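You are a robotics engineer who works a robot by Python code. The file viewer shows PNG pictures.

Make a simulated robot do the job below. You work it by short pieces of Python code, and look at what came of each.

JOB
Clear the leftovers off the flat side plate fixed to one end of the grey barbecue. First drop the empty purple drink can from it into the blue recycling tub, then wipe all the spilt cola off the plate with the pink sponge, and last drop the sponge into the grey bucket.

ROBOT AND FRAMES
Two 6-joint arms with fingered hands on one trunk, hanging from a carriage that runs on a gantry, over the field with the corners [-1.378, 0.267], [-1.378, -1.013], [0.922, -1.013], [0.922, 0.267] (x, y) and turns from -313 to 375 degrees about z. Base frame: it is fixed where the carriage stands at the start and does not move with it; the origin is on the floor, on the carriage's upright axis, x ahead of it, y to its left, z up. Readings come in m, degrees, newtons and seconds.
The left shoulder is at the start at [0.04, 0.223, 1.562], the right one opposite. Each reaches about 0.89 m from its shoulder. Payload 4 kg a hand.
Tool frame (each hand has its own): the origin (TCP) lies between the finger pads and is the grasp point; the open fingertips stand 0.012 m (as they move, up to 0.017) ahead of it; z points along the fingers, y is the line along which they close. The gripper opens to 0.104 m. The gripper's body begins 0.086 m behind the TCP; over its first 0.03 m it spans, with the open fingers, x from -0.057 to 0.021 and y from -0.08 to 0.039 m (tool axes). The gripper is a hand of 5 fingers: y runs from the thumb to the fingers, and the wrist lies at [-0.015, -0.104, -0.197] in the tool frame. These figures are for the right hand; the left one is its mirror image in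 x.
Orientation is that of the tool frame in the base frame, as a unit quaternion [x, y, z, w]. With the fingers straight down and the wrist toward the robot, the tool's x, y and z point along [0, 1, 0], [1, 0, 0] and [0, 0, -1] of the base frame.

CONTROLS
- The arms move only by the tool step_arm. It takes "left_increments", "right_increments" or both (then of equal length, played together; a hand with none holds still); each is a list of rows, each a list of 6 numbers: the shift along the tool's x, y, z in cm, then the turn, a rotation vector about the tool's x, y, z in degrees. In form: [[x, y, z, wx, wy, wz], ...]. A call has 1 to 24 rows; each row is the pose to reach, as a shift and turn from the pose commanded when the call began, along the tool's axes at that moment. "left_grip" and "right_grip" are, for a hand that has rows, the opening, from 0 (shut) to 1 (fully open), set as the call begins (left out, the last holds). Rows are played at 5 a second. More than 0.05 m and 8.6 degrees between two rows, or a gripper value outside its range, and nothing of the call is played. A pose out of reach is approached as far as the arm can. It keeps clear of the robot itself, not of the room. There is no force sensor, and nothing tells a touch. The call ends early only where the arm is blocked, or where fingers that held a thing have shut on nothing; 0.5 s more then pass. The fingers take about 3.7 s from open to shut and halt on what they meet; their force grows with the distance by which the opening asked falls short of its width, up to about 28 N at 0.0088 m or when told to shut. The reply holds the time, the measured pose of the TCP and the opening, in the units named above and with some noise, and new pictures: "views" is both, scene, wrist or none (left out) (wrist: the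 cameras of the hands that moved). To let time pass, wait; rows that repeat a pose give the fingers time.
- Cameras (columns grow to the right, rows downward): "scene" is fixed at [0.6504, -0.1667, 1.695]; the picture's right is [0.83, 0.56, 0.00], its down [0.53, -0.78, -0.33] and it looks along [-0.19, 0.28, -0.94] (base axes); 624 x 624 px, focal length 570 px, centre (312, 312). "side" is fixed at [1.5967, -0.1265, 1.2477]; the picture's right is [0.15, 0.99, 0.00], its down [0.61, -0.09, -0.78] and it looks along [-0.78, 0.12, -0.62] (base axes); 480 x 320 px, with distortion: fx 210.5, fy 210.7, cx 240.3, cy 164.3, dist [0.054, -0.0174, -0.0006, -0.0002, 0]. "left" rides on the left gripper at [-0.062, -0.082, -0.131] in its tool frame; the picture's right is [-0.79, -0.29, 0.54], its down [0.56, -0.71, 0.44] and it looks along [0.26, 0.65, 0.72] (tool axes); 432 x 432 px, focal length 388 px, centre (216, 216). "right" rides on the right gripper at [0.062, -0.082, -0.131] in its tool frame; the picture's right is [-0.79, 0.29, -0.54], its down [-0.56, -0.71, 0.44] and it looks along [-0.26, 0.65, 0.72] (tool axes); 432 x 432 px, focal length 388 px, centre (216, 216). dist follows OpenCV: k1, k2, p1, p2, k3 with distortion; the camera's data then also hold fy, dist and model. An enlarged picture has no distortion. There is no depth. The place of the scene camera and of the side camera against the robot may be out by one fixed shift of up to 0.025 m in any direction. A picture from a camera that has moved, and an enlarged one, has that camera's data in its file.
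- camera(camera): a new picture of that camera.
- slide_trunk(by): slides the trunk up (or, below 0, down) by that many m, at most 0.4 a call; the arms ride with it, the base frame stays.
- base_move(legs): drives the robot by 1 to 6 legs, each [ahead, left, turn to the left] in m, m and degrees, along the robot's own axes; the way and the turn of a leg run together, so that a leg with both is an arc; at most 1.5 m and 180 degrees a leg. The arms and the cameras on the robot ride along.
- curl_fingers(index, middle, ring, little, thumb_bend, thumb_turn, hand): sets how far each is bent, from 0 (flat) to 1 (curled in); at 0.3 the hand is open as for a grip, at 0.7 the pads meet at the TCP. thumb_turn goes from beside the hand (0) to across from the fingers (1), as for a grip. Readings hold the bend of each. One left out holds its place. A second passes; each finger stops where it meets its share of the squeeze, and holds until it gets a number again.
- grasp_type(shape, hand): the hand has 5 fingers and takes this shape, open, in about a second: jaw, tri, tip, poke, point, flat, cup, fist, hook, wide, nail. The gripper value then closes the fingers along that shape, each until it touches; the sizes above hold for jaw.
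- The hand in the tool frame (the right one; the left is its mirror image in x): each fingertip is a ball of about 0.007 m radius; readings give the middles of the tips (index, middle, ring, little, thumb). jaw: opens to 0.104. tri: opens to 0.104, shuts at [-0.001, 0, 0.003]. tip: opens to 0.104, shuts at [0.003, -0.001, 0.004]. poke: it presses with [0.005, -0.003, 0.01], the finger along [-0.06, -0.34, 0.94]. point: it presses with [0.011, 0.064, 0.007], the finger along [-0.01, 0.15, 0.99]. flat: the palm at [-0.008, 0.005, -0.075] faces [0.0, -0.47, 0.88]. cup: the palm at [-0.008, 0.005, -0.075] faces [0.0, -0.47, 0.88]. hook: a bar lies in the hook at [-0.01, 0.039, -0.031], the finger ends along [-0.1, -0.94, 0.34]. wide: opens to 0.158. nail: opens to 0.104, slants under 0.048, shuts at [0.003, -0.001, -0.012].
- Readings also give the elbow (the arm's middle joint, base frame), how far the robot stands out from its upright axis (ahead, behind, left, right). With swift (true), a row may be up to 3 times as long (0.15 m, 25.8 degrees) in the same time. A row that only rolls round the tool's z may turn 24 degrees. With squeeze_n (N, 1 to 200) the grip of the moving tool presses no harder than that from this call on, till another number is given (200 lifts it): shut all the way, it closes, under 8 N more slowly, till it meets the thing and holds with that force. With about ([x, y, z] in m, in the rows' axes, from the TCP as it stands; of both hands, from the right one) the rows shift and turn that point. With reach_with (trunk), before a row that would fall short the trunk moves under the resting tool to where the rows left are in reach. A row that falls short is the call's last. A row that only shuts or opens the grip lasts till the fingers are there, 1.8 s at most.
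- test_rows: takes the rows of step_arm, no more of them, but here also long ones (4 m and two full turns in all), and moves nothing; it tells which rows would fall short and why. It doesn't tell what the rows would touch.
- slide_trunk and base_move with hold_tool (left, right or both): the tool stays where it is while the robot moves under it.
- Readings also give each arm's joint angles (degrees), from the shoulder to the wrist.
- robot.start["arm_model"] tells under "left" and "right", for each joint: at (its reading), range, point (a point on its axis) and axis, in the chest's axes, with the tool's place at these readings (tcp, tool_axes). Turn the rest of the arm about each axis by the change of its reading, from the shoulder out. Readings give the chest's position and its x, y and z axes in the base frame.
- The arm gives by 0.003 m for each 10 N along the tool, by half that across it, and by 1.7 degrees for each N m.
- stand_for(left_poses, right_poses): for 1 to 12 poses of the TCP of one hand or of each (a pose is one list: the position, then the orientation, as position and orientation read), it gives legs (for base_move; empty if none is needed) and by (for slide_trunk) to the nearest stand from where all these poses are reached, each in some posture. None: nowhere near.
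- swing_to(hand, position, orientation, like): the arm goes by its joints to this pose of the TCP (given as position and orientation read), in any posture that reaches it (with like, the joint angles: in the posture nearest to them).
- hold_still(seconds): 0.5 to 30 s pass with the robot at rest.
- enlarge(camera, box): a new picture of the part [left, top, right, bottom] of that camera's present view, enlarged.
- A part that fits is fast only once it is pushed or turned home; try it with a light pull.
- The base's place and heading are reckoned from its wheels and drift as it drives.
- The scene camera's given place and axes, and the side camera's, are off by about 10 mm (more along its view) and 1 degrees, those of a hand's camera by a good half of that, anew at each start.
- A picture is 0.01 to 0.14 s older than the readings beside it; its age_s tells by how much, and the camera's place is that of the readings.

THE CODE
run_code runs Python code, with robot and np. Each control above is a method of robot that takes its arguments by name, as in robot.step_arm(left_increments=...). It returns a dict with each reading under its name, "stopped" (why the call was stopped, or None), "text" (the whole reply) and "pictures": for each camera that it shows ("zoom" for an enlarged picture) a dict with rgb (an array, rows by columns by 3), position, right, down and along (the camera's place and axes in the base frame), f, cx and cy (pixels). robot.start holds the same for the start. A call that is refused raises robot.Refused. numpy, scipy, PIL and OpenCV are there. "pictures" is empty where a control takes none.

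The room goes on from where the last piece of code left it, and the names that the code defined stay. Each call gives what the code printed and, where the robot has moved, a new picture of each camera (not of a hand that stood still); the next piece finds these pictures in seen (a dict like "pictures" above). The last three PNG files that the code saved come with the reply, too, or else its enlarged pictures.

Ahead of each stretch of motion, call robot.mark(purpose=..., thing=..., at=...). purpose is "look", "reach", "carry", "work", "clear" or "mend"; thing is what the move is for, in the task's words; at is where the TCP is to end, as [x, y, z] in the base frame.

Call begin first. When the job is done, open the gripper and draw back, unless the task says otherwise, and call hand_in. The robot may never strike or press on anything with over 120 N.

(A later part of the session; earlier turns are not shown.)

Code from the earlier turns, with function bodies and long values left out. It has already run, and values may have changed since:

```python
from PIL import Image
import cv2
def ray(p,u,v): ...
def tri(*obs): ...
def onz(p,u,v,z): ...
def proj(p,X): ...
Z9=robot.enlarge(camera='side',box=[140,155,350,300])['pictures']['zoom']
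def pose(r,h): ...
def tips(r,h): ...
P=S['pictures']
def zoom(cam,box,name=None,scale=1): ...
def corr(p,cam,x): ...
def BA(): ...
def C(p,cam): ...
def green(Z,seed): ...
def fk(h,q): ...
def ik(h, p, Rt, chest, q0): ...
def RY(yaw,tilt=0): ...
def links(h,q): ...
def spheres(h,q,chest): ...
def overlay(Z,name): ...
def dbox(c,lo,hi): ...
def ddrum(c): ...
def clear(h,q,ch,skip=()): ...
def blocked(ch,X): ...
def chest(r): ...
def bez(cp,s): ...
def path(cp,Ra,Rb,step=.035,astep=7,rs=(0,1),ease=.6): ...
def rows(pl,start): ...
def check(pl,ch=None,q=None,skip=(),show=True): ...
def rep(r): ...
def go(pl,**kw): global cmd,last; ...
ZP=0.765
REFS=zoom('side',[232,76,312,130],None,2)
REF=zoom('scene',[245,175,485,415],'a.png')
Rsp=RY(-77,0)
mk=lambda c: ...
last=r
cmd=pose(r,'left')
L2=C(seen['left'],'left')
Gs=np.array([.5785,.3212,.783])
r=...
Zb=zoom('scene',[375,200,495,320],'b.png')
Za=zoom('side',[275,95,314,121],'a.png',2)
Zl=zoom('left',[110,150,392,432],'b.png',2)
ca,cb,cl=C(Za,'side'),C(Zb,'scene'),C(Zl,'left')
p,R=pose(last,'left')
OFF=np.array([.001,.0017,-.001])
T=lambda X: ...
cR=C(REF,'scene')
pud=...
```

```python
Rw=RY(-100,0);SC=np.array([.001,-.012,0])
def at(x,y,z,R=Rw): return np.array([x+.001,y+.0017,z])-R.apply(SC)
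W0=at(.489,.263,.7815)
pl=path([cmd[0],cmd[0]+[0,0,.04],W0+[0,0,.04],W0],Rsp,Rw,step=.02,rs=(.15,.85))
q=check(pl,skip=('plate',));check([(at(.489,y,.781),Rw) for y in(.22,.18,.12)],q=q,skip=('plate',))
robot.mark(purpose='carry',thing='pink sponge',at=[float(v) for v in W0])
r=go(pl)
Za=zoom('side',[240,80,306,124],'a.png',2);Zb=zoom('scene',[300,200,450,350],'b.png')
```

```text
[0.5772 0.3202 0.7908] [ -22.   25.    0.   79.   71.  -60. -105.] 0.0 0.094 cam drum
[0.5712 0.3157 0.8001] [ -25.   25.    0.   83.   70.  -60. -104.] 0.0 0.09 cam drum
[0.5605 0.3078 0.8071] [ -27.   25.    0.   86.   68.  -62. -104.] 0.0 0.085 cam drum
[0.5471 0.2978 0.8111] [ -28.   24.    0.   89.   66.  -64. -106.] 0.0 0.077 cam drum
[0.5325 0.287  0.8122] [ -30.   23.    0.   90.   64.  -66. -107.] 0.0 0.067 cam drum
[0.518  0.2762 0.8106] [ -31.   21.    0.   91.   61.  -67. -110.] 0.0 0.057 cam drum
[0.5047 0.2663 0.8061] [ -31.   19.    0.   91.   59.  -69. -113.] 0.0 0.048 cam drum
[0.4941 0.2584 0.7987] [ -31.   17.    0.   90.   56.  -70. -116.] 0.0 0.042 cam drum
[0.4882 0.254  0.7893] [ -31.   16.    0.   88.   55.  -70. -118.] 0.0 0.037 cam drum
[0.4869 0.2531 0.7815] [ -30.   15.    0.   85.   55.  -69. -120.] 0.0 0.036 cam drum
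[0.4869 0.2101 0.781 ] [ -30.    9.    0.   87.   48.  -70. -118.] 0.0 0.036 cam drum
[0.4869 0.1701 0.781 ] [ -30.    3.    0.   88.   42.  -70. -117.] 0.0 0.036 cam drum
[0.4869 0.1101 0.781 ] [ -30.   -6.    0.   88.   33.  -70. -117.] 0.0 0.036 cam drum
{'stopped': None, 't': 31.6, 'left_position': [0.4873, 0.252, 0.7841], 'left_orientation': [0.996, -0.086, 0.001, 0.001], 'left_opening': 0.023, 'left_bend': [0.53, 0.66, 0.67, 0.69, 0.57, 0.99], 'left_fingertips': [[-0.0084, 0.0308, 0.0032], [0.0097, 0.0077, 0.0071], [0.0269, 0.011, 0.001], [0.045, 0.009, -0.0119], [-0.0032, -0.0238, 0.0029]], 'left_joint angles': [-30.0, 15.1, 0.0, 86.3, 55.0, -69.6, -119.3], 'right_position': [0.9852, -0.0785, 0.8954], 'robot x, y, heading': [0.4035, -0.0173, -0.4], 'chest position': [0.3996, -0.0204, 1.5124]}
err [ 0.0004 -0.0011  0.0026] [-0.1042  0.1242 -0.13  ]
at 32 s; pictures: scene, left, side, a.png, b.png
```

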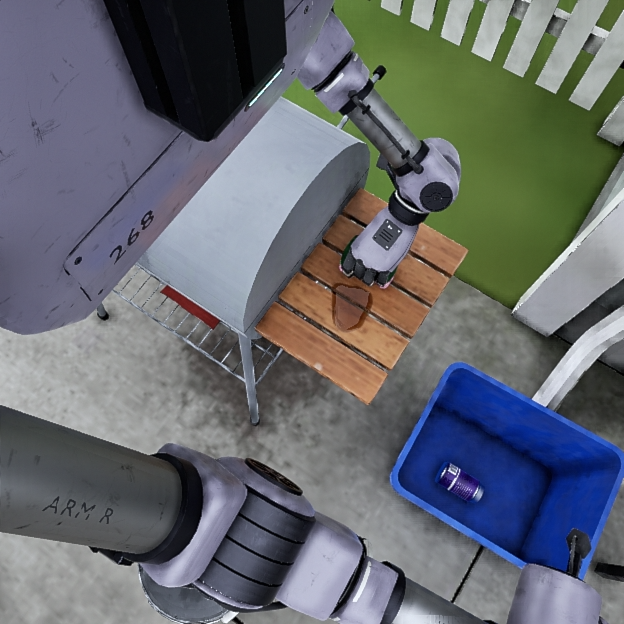

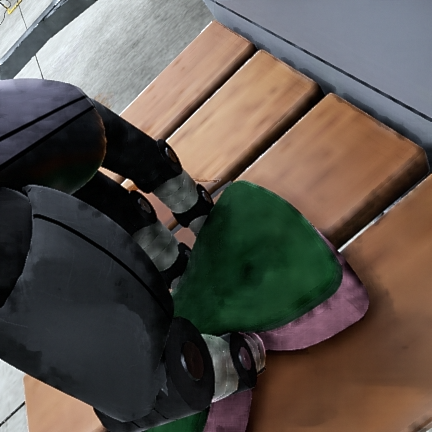

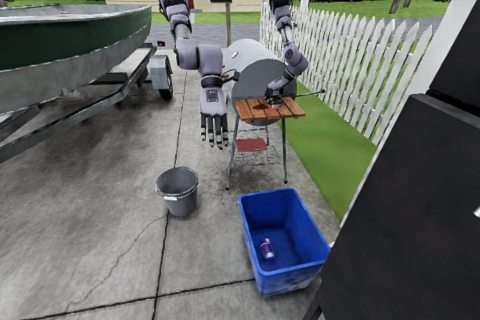

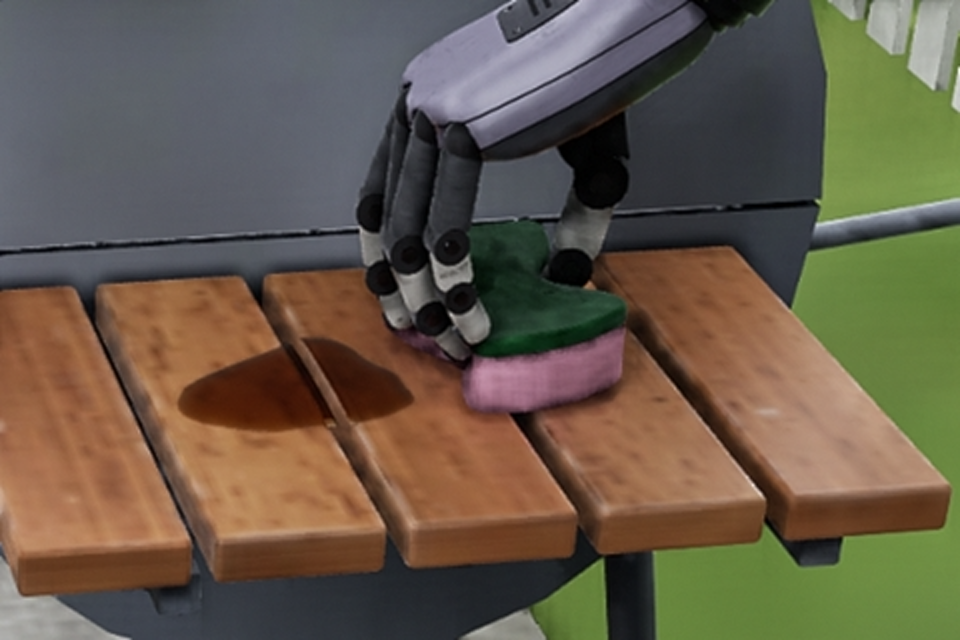

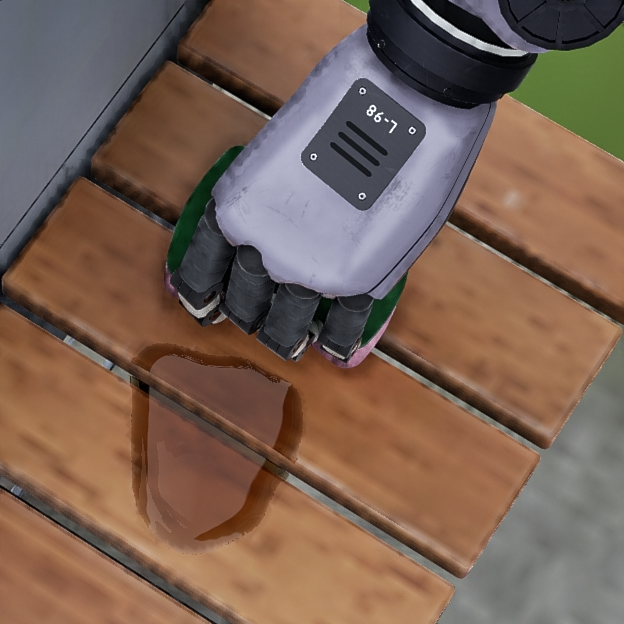

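```python
W1=at(.489,.128,.780)
pl=path([cmd[0],at(.489,.255,.7795),at(.489,.24,.780),W1],Rw,Rw,step=.011)
robot.mark(purpose='work',thing='spilt cola',at=[float(v) for v in W1])
r=go(pl,left_grip=.36)
Za=zoom('side',[228,80,294,124],'a.png',2);Zb=zoom('scene',[270,230,430,390],'b.png')
```

```text
{'stopped': None, 't': 35.2, 'left_position': [0.489, 0.1187, 0.7816], 'left_orientation': [0.996, -0.085, 0.0, -0.001], 'left_opening': 0.0368, 'left_bend': [0.55, 0.56, 0.59, 0.6, 0.54, 1.0], 'left_fingertips': [[-0.0083, 0.027, 0.004], [0.0098, 0.0249, 0.0039], [0.0284, 0.0219, 0.0016], [0.0469, 0.0211, -0.0124], [-0.0005, -0.0313, 0.0046]], 'left_joint angles': [-30.2, -4.6, 0.0, 88.4, 34.4, -70.4, -117.0], 'right_position': [0.9854, -0.0784, 0.8955], 'robot x, y, heading': [0.4035, -0.0173, -0.4], 'chest position': [0.3997, -0.0203, 1.5123]}
err [0.0021 0.0006 0.0016] [ 0.1142 -0.01   -0.2442]
at 35 s; pictures: scene, left, side, a.png, b.png
```

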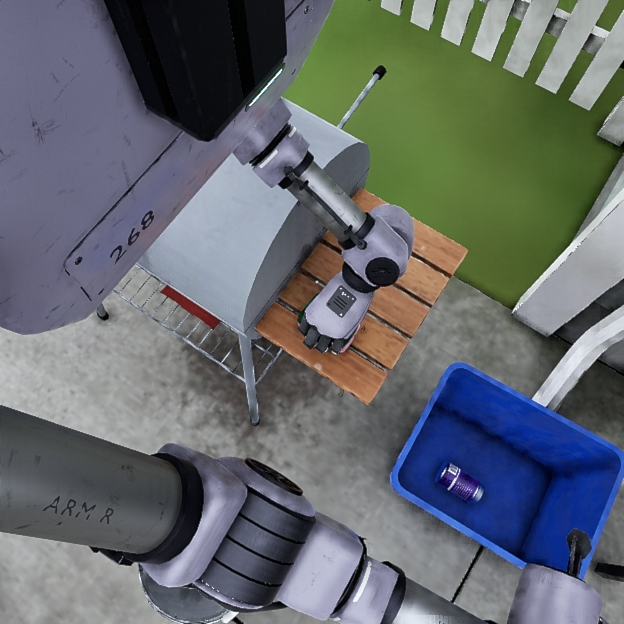

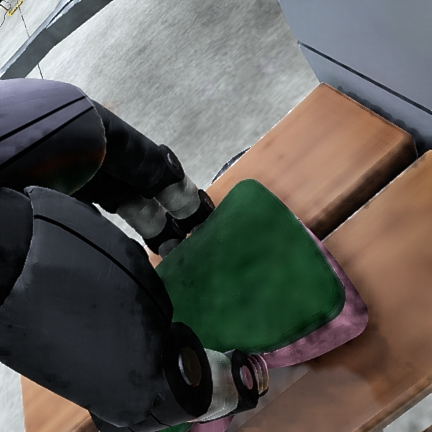

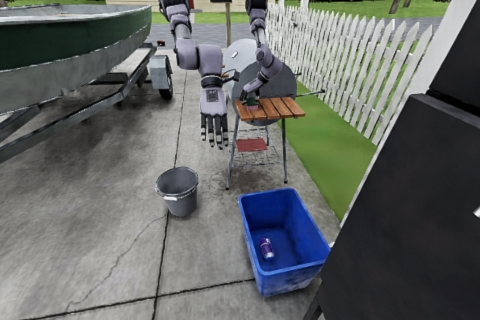

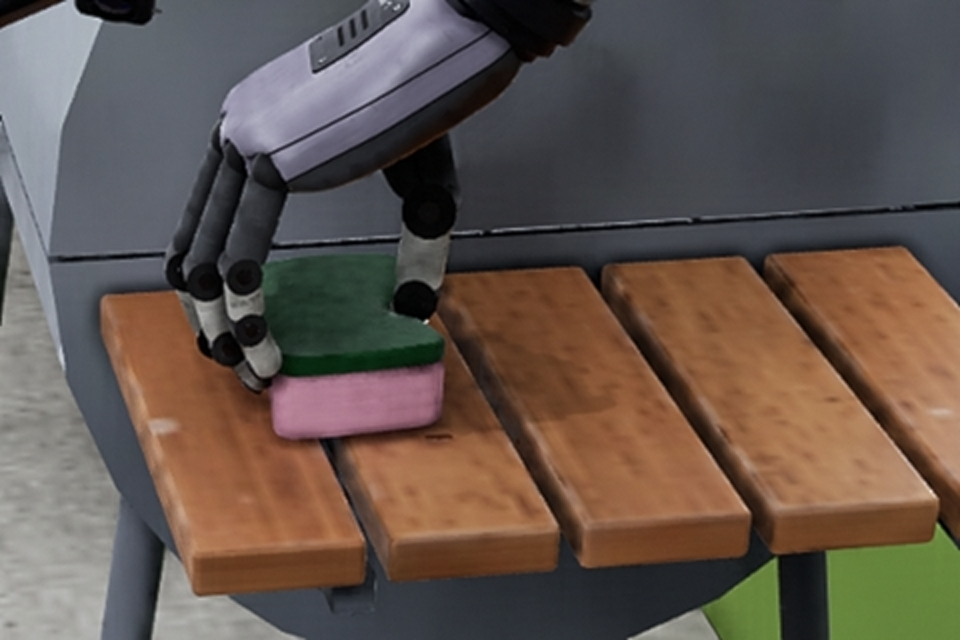

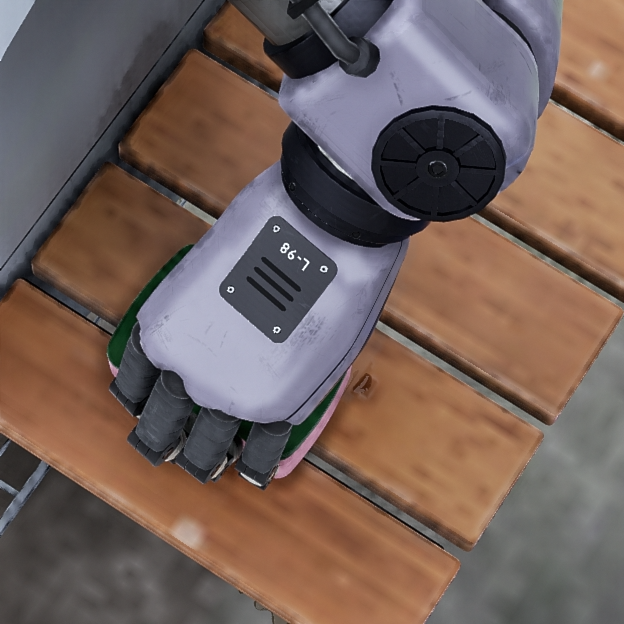

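```python
ca,cb=C(Za,'side'),C(Zb,'scene')
print('drop',onz(cb,363,384,ZP),onz(ca,438,437,ZP),'sponge end',onz(ca,285,438,ZP),onz(ca,435,426,ZP),'film',onz(ca,617,402,ZP),onz(ca,540,420,ZP),onz(ca,480,332,ZP))
W2=at(.510,.265,.780)
pl=path([cmd[0],at(.489,.095,.780),at(.522,.095,.780),at(.510,.13,.780),at(.510,.19,.780),W2],Rw,Rw,step=.011)
print(len(pl));print(np.array([p for p,R in pl]))
robot.mark(purpose='work',thing='spilt cola',at=[float(v) for v in W2])
r=go(pl)
Za=zoom('side',[228,80,294,124],'a.png',2);Zb=zoom('scene',[290,250,410,370],'b.png')
```

```text
drop [0.5422 0.1551 0.765 ] [0.5419 0.1551 0.765 ] sponge end [0.534 0.099 0.765] [0.5323 0.1561 0.765 ] film [0.522  0.2289 0.765 ] [0.5332 0.1961 0.765 ] [0.4491 0.1933 0.765 ]
23
[[0.4871 0.1142 0.78  ]
 [0.488  0.1093 0.78  ]
 [0.4902 0.1036 0.78  ]
 [0.4948 0.0984 0.78  ]
 [0.5019 0.0994 0.78  ]
 [0.5058 0.107  0.78  ]
 [0.5076 0.1159 0.78  ]
 [0.5085 0.1256 0.78  ]
 [0.5089 0.1356 0.78  ]
 [0.509  0.1459 0.78  ]
 [0.5089 0.1564 0.78  ]
 [0.5087 0.167  0.78  ]
 [0.5086 0.1775 0.78  ]
 [0.5084 0.1878 0.78  ]
 [0.5082 0.1978 0.78  ]
 [0.5081 0.2075 0.78  ]
 [0.508  0.2167 0.78  ]
 [0.508  0.2252 0.78  ]
 [0.508  0.2331 0.78  ]
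 [0.5079 0.2401 0.78  ]
 [0.5079 0.2462 0.78  ]
 [0.5079 0.2512 0.78  ]
 [0.5079 0.2551 0.78  ]]
{'stopped': None, 't': 40.3, 'left_position': [0.5088, 0.2544, 0.7829], 'left_orientation': [0.996, -0.086, 0.001, 0.001], 'left_opening': 0.0376, 'left_bend': [0.53, 0.56, 0.58, 0.6, 0.55, 1.0], 'left_fingertips': [[-0.0085, 0.0274, 0.0036], [0.0102, 0.0262, 0.0033], [0.0284, 0.0219, 0.0016], [0.0469, 0.0211, -0.0124], [-0.0006, -0.0305, 0.0043]], 'left_joint angles': [-26.8, 15.1, 0.0, 84.2, 54.8, -70.9, -118.8], 'right_position': [0.9855, -0.0788, 0.8955], 'robot x, y, heading': [0.4035, -0.0173, -0.4], 'chest position': [0.3997, -0.0205, 1.5123]}
err [ 0.0009 -0.0007  0.0029] [-0.1042  0.1242 -0.13  ]
at 40 s; pictures: scene, left, side, a.png, b.png
```

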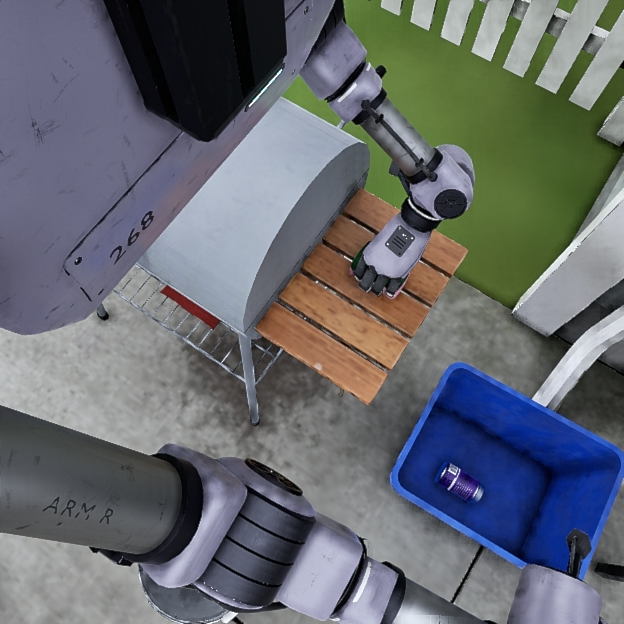

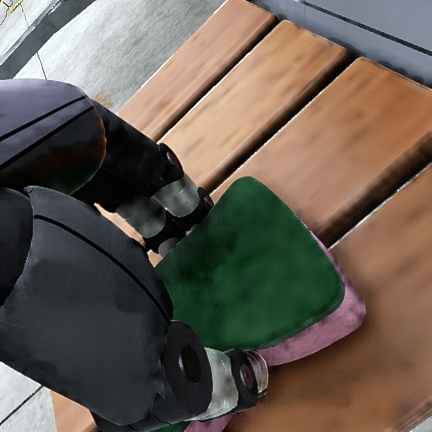

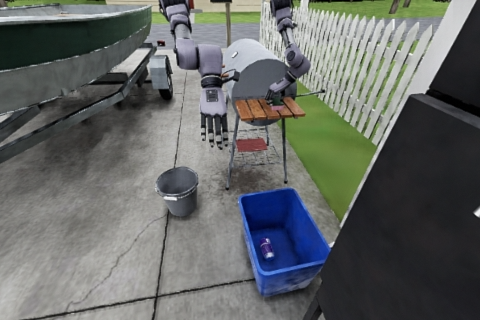

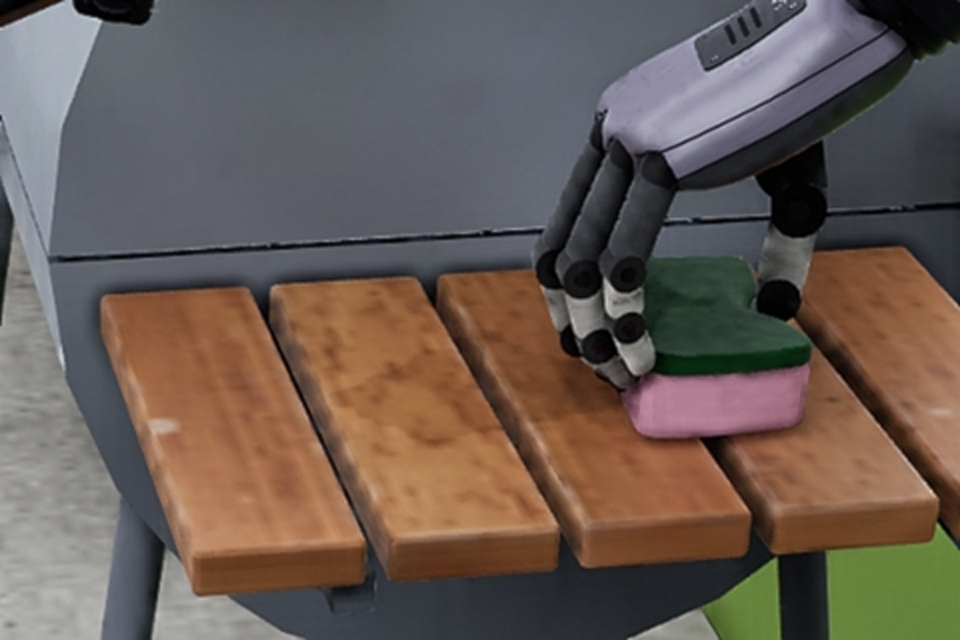

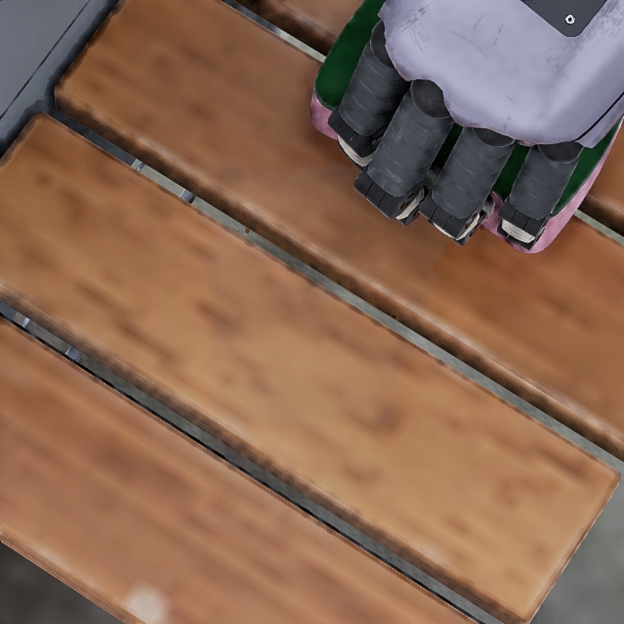

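```python
Zf=zoom('scene',[290,340,394,444],'a.png')
Zs=zoom('side',[232,76,312,130],None,2)
Zr=zoom('scene',[245,175,485,415])
def ratio(A,B,g=3):
    a=cv2.GaussianBlur(A['rgb'].astype(np.float32),(0,0),1.2)+5;b=cv2.GaussianBlur(B['rgb'].astype(np.float32),(0,0),1.2)+5
    d=np.log(a/b);d-=np.median(d.reshape(-1,3),0);return np.clip(128+d*128*g,0,255).astype(np.uint8)
Image.fromarray(np.hstack([ratio(Zs,REFS)[:624],ratio(Zr,REF)])).save('b.png')
print(onz(C(seen['scene'],'scene'),342,391,0))
Zg=zoom('side',[225,160,291,204],'c.png',2)
```

```text
[0.512  0.2023 0.    ]
at 40 s; pictures: a.png, b.png, c.png
```

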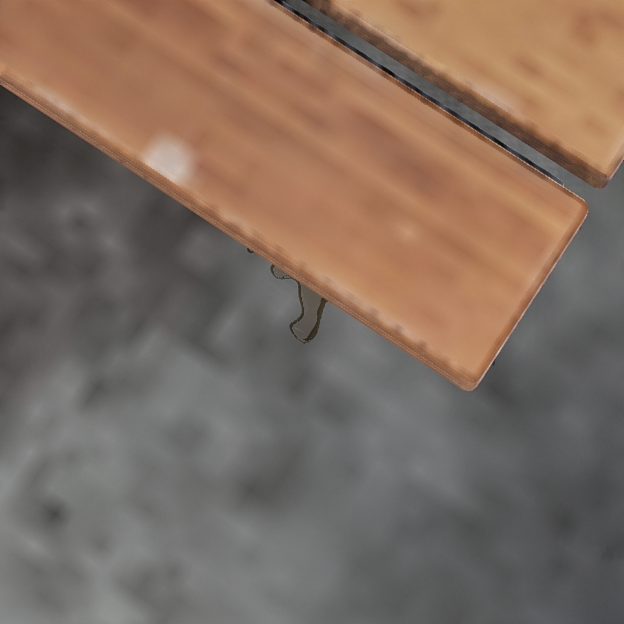

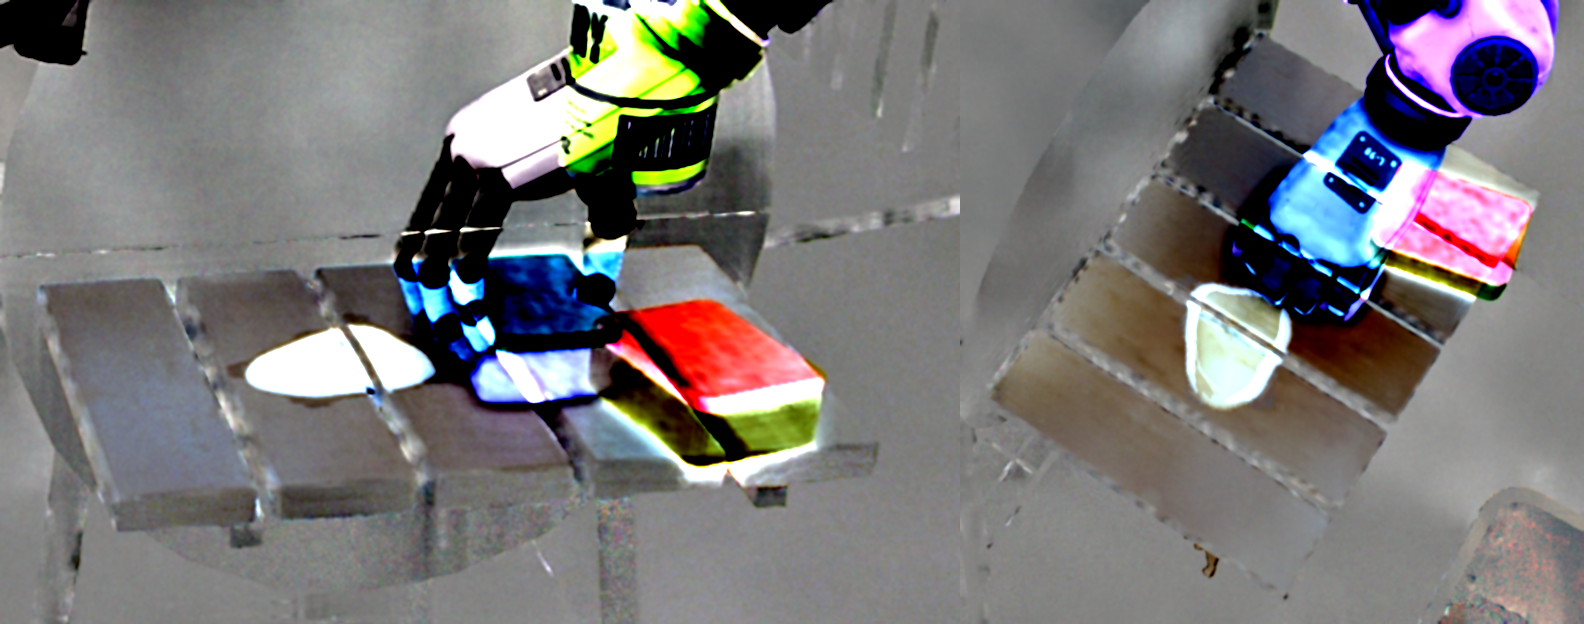

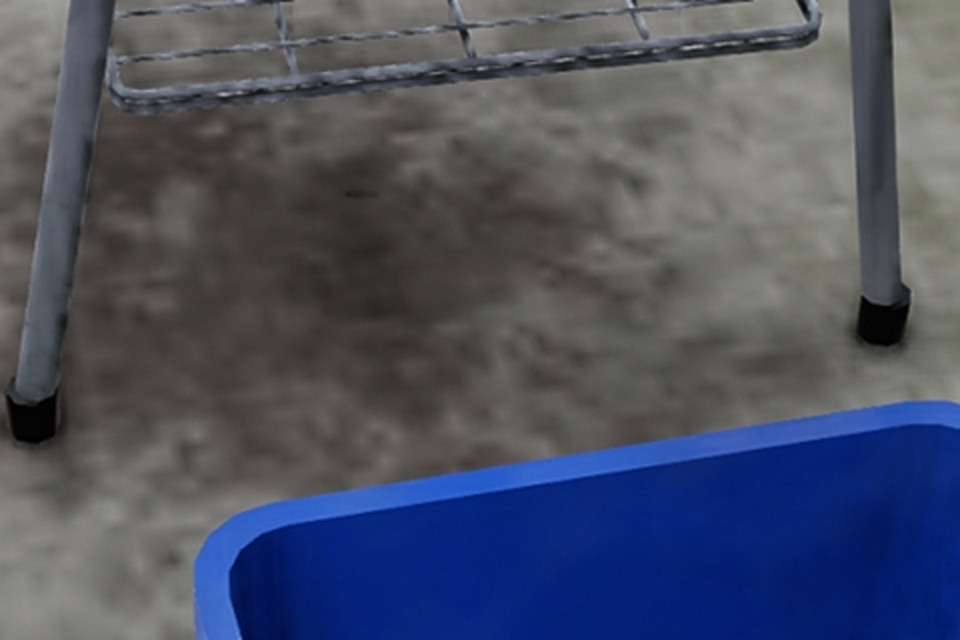

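```python
print(proj(C(seen['side'],'side'),[.512,.2,0]),proj(C(Zg,'side'),[.512,.2,0]))
cf=C(Zf,'scene');print([onz(cf,u,v,0) for u,v in((305,342),(326,299),(272,268),(249,250))])
Z_1=zoom('scene',[300,255,404,359],'a.png',2)
Z_2=zoom('side',[243,95,279,119],'b.png',2)
Z_3=zoom('side',[236,174,272,198],'c.png',2)
```

```text
[257.5221 200.7609] [473.4354 592.9366]
[array([0.5191, 0.185 , 0.    ]), array([0.5159, 0.2093, 0.    ]), array([0.4846, 0.2073, 0.    ]), array([0.4699, 0.2085, 0.    ])]
at 40 s; pictures: a.png, b.png, c.png
```

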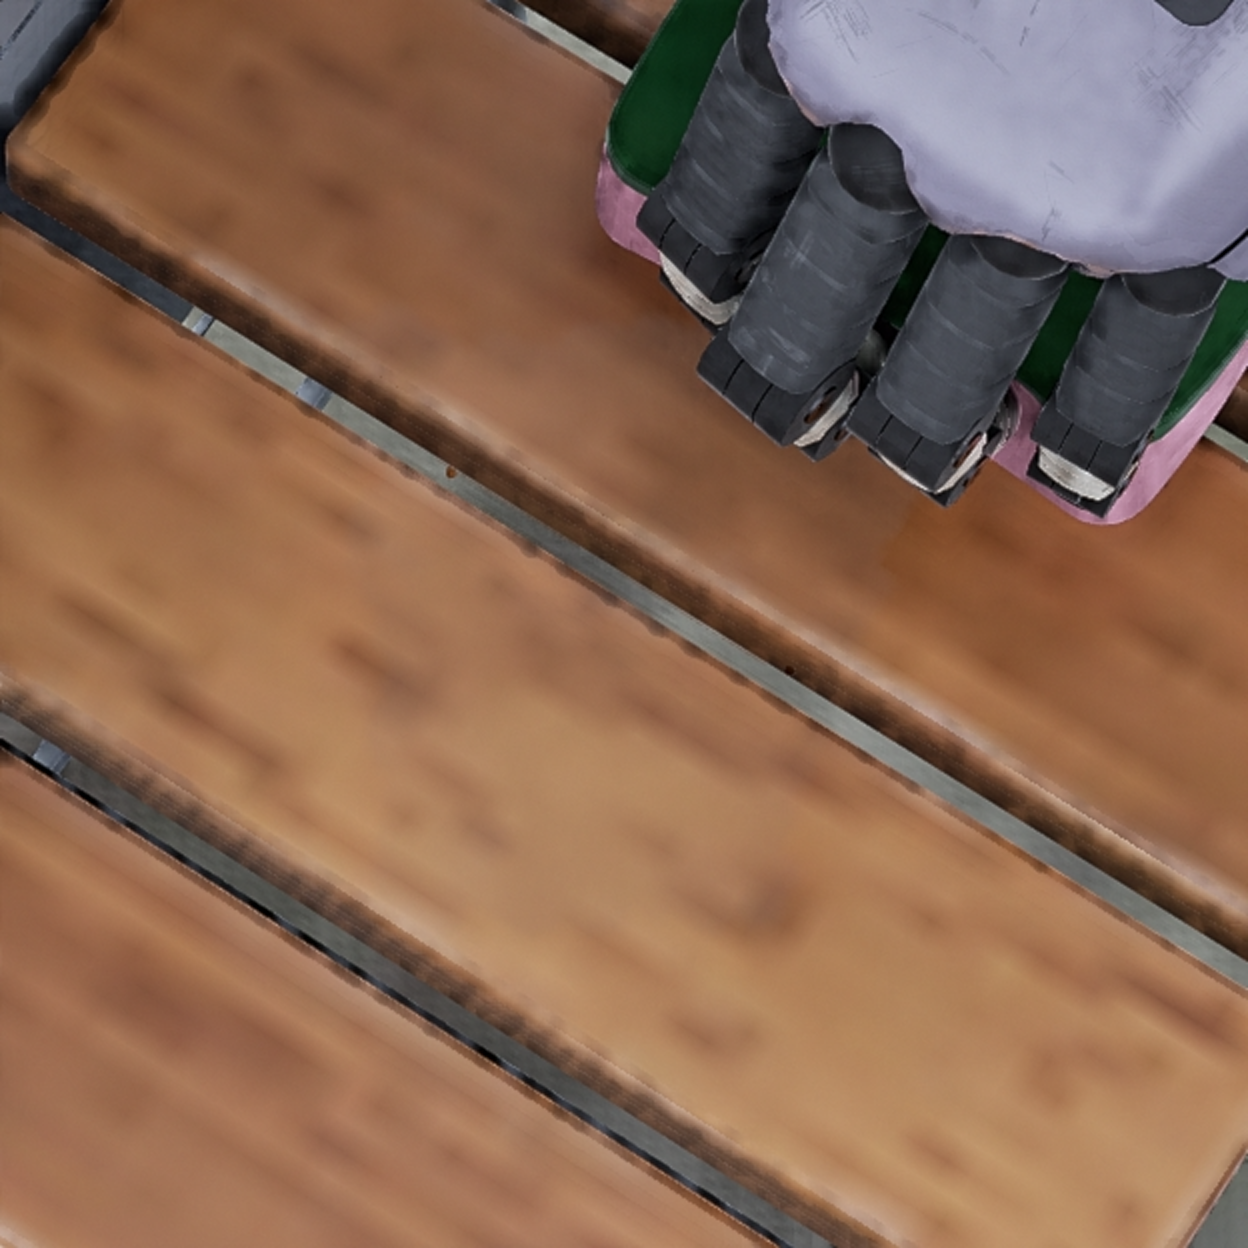

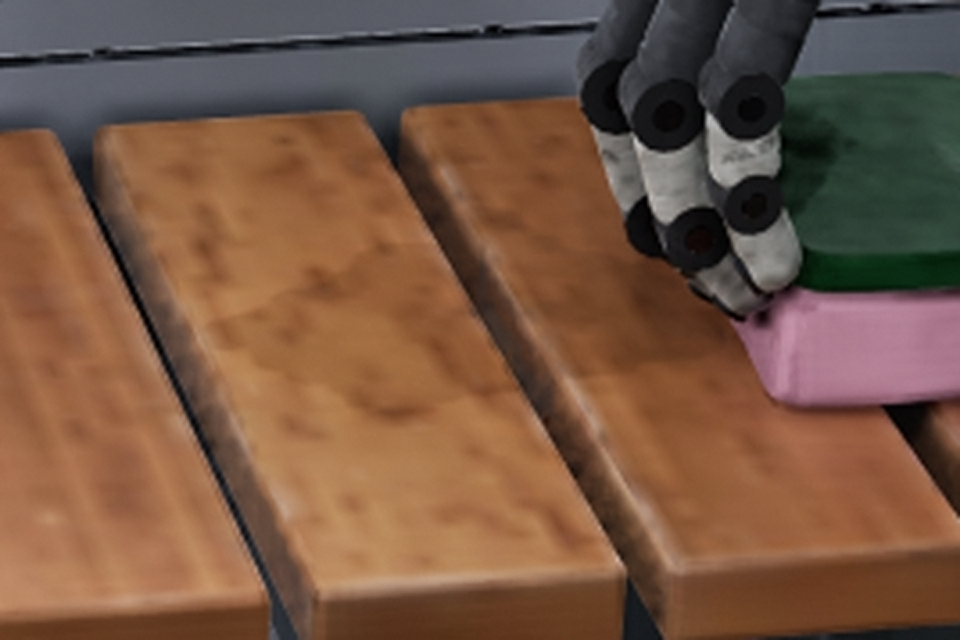

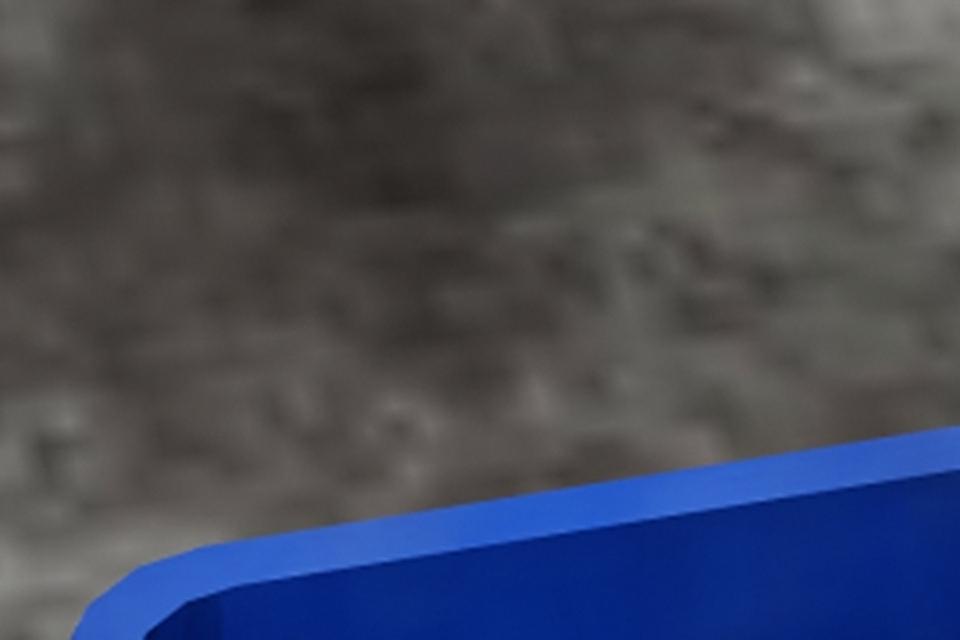

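```python
k1,k2=C(Z_1,'scene'),C(Z_2,'side')
print(tri((k1,790,670),(k2,575,467)))
for uv in((790,670),(451,471)):print(onz(k1,*uv,ZP),proj(k2,onz(k1,*uv,ZP)),onz(k1,*uv,0))
print('sheen',[onz(k2,u,v,ZP) for u,v in((205,325),(330,275),(415,243),(385,418),(660,365),(520,262))])
Zl=zoom('left',[150,60,330,240],'a.png',2)
print(proj(C(Zl,'left'),onz(k1,451,471,ZP)+OFF))
Image.fromarray(np.hstack([cv2.resize(Z_1['rgb'][v-40:v+40,u-40:u+40],None,fx=6,fy=6,interpolation=cv2.INTER_CUBIC) for u,v in((790,670),(451,471))])).save('b.png')
```

```text
(array([0.5259, 0.1954, 0.7409]), [0.0014, 0.0014])
[0.5288 0.1852 0.765 ] [531.8756 367.9716] [0.4337 0.461  0.    ]
[0.4708 0.1836 0.765 ] [458.7649 255.1959] [0.3282 0.4582 0.    ]
sheen [array([0.4975, 0.1235, 0.765 ]), array([0.4765, 0.1545, 0.765 ]), array([0.4629, 0.176 , 0.765 ]), array([0.5474, 0.1503, 0.765 ]), array([0.5313, 0.2115, 0.765 ]), array([0.4761, 0.1957, 0.765 ])]
[392.5481 515.4384]
at 40 s; pictures: a.png, b.png
```

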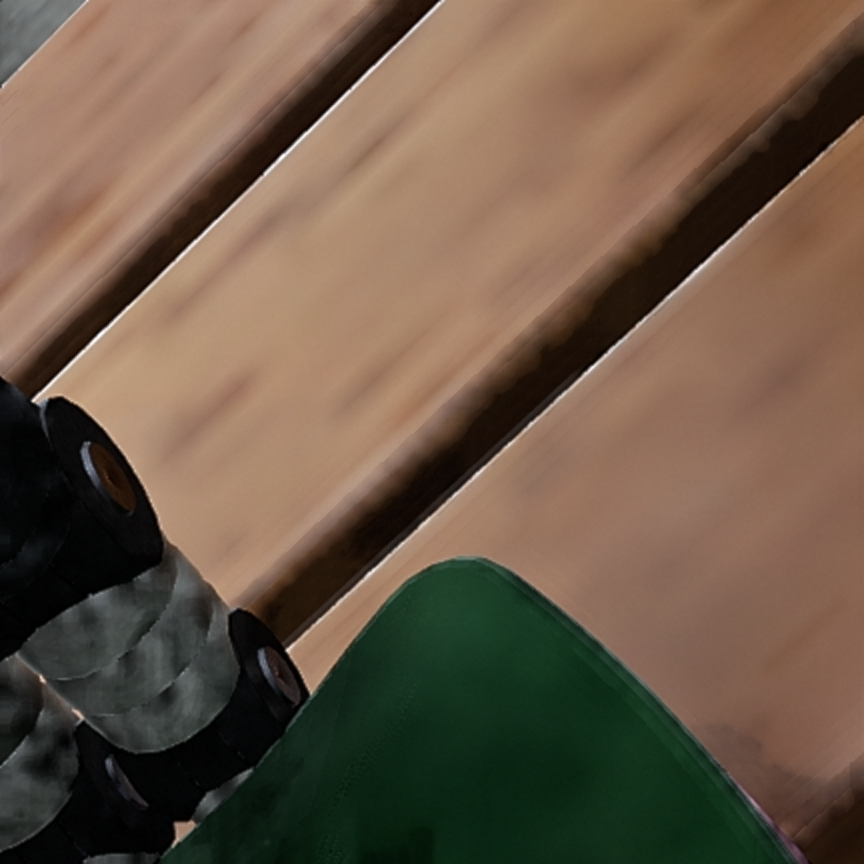

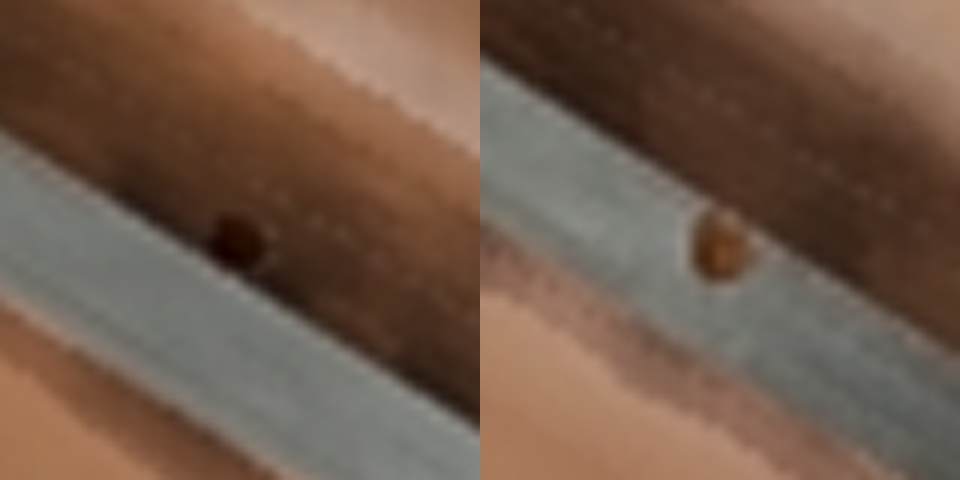

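```python
sd_=C(seen['side'],'side')
print('trailer wheel',onz(sd_,167,99,0),'jack',onz(L2,110,89,0),'bucket',tri((C(P['scene'],'scene'),200,559),(C(Z9,'side'),88,58)))
W3=at(.495,.118,.7795);W4=at(.495,.09,.812)
pl=path([cmd[0],at(.494,.25,.779),at(.494,.22,.7795),W3],Rw,Rw,step=.009,ease=.2)+[(at(.495,.108,.784),Rw),(at(.495,.098,.798),Rw),(W4,Rw)]
print(len(pl));check(pl[::4]+pl[-1:],skip=('plate',))
robot.mark(purpose='work',thing='spilt cola',at=[float(v) for v in W4])
r=go(pl)
Z_4=zoom('side',[243,95,279,119],'b.png',2);Za=zoom('side',[232,76,312,130],'a.png',2);Zl=zoom('left',[216,216,432,432],'c.png',2)
```

```text
trailer wheel [-1.7036 -0.7104  0.    ] jack [ 1.6094 -1.5337  0.    ] bucket (array([ 0.4754, -0.3674,  0.2608]), [0.0004, 0.0004])
22
[0.5036 0.2501 0.7797] [ -27.   14.    0.   84.   54.  -71. -119.] 0.0 0.053 cam drum
[0.4948 0.2215 0.7794] [ -29.   10.    0.   86.   50.  -70. -118.] 0.0 0.044 cam drum
[0.4928 0.1876 0.7794] [ -29.    6.    0.   87.   45.  -71. -117.] 0.0 0.042 cam drum
[0.4926 0.1531 0.7795] [ -29.    0.    0.   88.   39.  -71. -117.] 0.0 0.042 cam drum
[0.4928 0.1216 0.7795] [ -29.   -4.    0.   88.   35.  -70. -117.] 0.0 0.042 cam drum
[0.4929 0.0881 0.798 ] [ -31.  -10.    0.   92.   29.  -72. -116.] 0.0 0.042 cam drum
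[0.4929 0.0801 0.812 ] [ -33.  -12.    0.   95.   27.  -74. -115.] 0.0 0.042 cam drum
{'stopped': None, 't': 45.2, 'left_position': [0.4933, 0.086, 0.802], 'left_orientation': [0.996, -0.086, 0.0, 0.0], 'left_opening': 0.0354, 'left_bend': [0.54, 0.56, 0.58, 0.6, 0.56, 1.0], 'left_fingertips': [[-0.0074, 0.0279, 0.0043], [0.0106, 0.025, 0.0046], [0.0284, 0.0219, 0.0016], [0.0469, 0.0211, -0.0124], [-0.0004, -0.0288, 0.0043]], 'left_joint angles': [-31.5, -10.2, 0.0, 92.7, 28.4, -73.0, -115.6], 'right_position': [0.9854, -0.0786, 0.8956], 'robot x, y, heading': [0.4035, -0.0173, -0.4], 'chest position': [0.3996, -0.0204, 1.5123]}
err [ 0.0004  0.0059 -0.01  ] [ 0.    0.   -0.13]
at 45 s; pictures: scene, left, side, b.png, a.png, c.png
```

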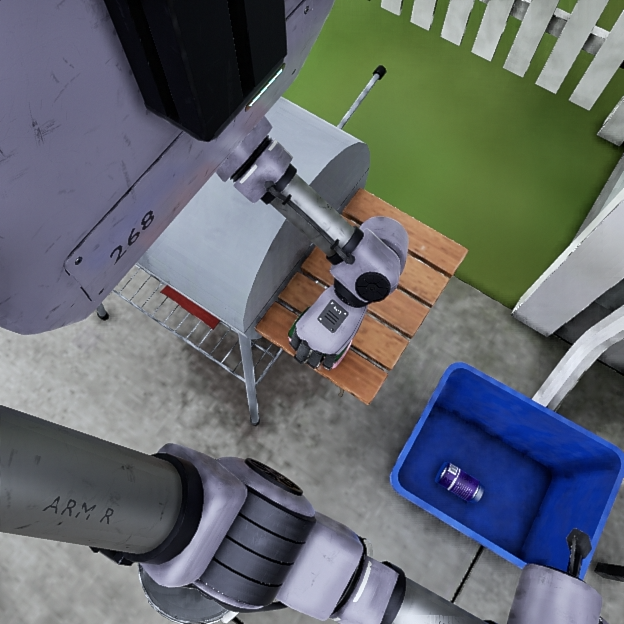

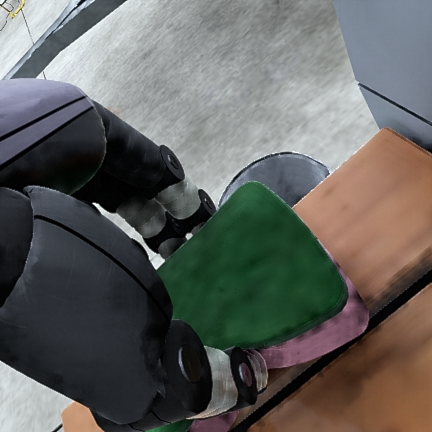

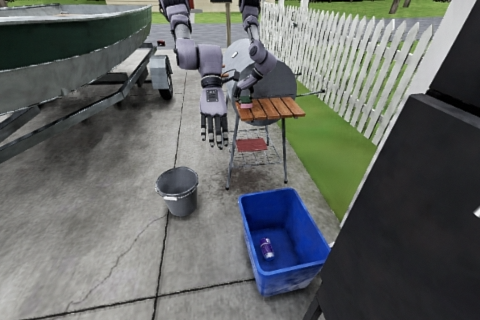

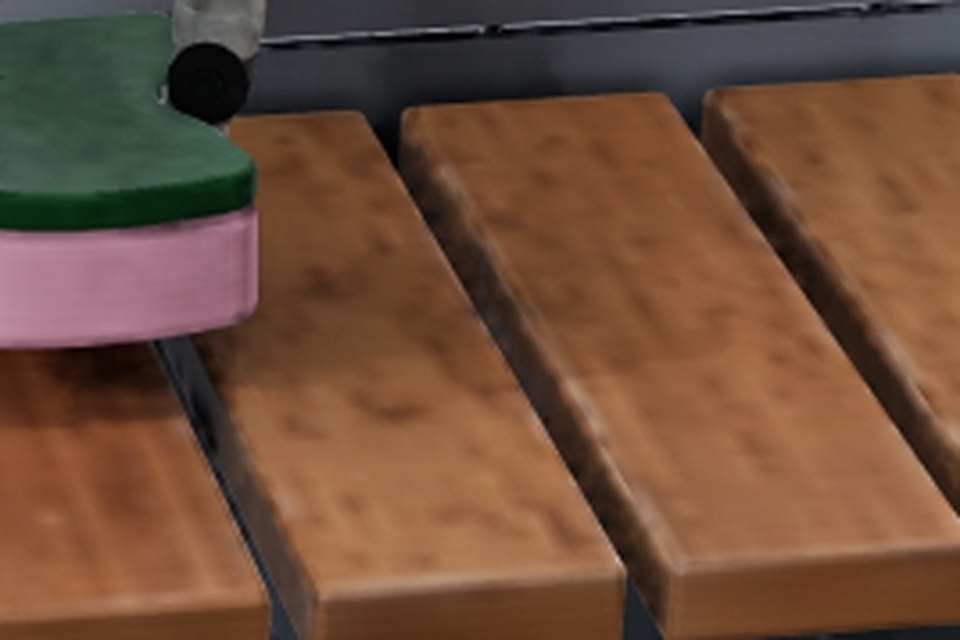

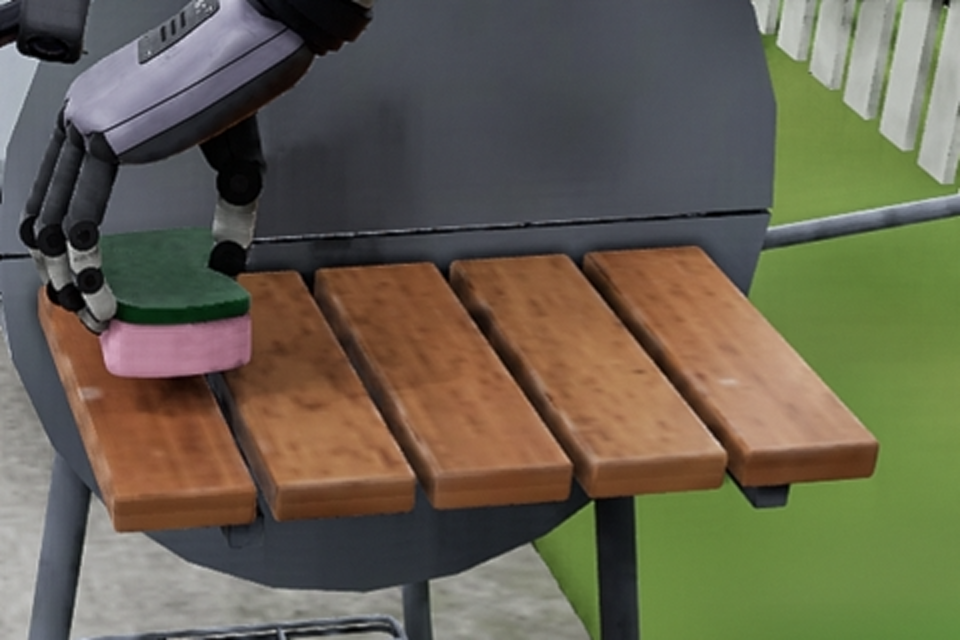

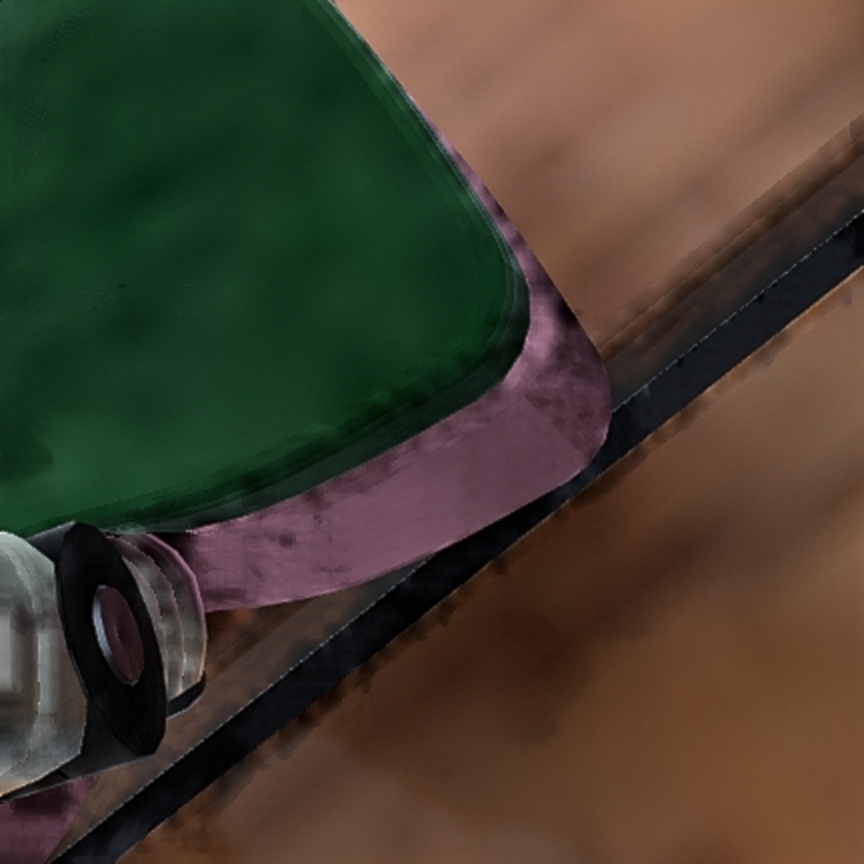

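```python
print(last['text'])
Zb=zoom('side',[0,0,210,140],'a.png',2)
for uv in((152,7),(100,14),(50,19),(0,23),(0,70),(100,52),(0,112),(60,97)):
    o,d=ray(sd_,*uv);print(uv,[ (o+d*(y-o[1])/d[1]).round(2) for y in(-.8,-.9,-1.0,-1.2)])
L3=C(seen['left'],'left')
for X in([.42,-.77,0],[.42,-.77,.5],[.42,-.85,.7],[.42,-1.2,0]):print(X,proj(L3,X),proj(L2,X))
print(onz(L3,100,0,0),onz(L3,200,0,0),onz(L3,270,0,0),onz(L3,0,80,.35),onz(L3,100,0,.35))
```

```text
t: 45.2
left_position: [0.4933, 0.086, 0.802]
left_orientation: [0.996, -0.086, 0.0, 0.0]
left_opening: 0.0354
left_shape: jaw
left_bend: [0.54, 0.56, 0.58, 0.6, 0.56, 1.0]
left_fingertips: [[-0.0074, 0.0279, 0.0043], [0.0106, 0.025, 0.0046], [0.0284, 0.0219, 0.0016], [0.0469, 0.0211, -0.0124], [-0.0004, -0.0288, 0.0043]]
left_joint angles: [-31.5, -10.2, 0.0, 92.7, 28.4, -73.0, -115.6]
left_elbow: [0.2912, 0.1432, 1.2059]
left hand out of reach, approached as far as the arm can: row 22 (row 22: the arm would meet the robot's body; short by 0.014 m and 0.0 degrees)
right_position: [0.9854, -0.0786, 0.8956]
right_orientation: [0.71, 0.704, -0.002, 0.001]
right_opening: 0.1038
right_shape: jaw
right_bend: [0.3, 0.3, 0.3, 0.3, 0.3, 0.98]
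right_fingertips: [[0.0111, 0.0578, 0.0025], [-0.0103, 0.0595, 0.0033], [-0.0317, 0.0582, -0.0003], [-0.0549, 0.055, -0.0178], [-0.0003, -0.0594, 0.0019]]
right_joint angles: [23.9, -9.6, 0.0, 49.7, 163.9, 37.4, -169.3]
right_elbow: [0.599, -0.1861, 1.2144]
left joints allow a turn about the tool's z of: [0.0, -30.0]
trunk travel left (down, up): [-0.685, 0.115]
robot x, y, heading: [0.4035, -0.0173, -0.4]
stands out: [0.663, 0.181, 0.287, 0.287]
chest position: [0.3996, -0.0204, 1.5123]
chest axes: [[1.0, -0.0057, 0.0], [0.0057, 1.0, 0.0], [0.0, 0.0, 1.0]]
(152, 7) [array([-2.7 , -0.8 ,  1.05]), array([-3.32, -0.9 ,  1.02]), array([-3.94, -1.  ,  1.  ]), array([-5.19, -1.2 ,  0.94])]
(100, 14) [array([-0.43, -0.8 ,  1.11]), array([-0.73, -0.9 ,  1.09]), array([-1.02, -1.  ,  1.07]), array([-1.61, -1.2 ,  1.03])]
(50, 19) [array([ 0.22, -0.8 ,  1.14]), array([ 0.03, -0.9 ,  1.12]), array([-0.17, -1.  ,  1.1 ]), array([-0.56, -1.2 ,  1.07])]
(0, 23) [array([ 0.55, -0.8 ,  1.15]), array([ 0.4 , -0.9 ,  1.14]), array([ 0.25, -1.  ,  1.12]), array([-0.05, -1.2 ,  1.1 ])]
(0, 70) [array([ 0.67, -0.8 ,  1.03]), array([ 0.54, -0.9 ,  1.  ]), array([ 0.41, -1.  ,  0.97]), array([ 0.14, -1.2 ,  0.9 ])]
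(100, 52) [array([-0.19, -0.8 ,  0.92]), array([-0.45, -0.9 ,  0.87]), array([-0.71, -1.  ,  0.82]), array([-1.22, -1.2 ,  0.73])]
(0, 112) [array([ 0.78, -0.8 ,  0.92]), array([ 0.66, -0.9 ,  0.88]), array([ 0.54, -1.  ,  0.83]), array([ 0.31, -1.2 ,  0.73])]
(60, 97) [array([ 0.45, -0.8 ,  0.85]), array([ 0.28, -0.9 ,  0.79]), array([ 0.12, -1.  ,  0.73]), array([-0.21, -1.2 ,  0.62])]
[0.42, -0.77, 0] [252.5521 161.5799] [355.4094  52.2162]
[0.42, -0.77, 0.5] [155.6021  50.3789] [298.5899 -99.318 ]
[0.42, -0.85, 0.7] [ 84.6868 -29.1255] [ 255.4247 -205.539 ]
[0.42, -1.2, 0] [201.6161 108.4207] [322.4463  -9.5272]
[ 0.408  -3.1385  0.    ] [ 0.04   -1.9167  0.    ] [-0.1082 -1.4247  0.    ] [ 1.1125 -2.2207  0.35  ] [ 0.4241 -1.886   0.35  ]
at 45 s; pictures: a.png
```

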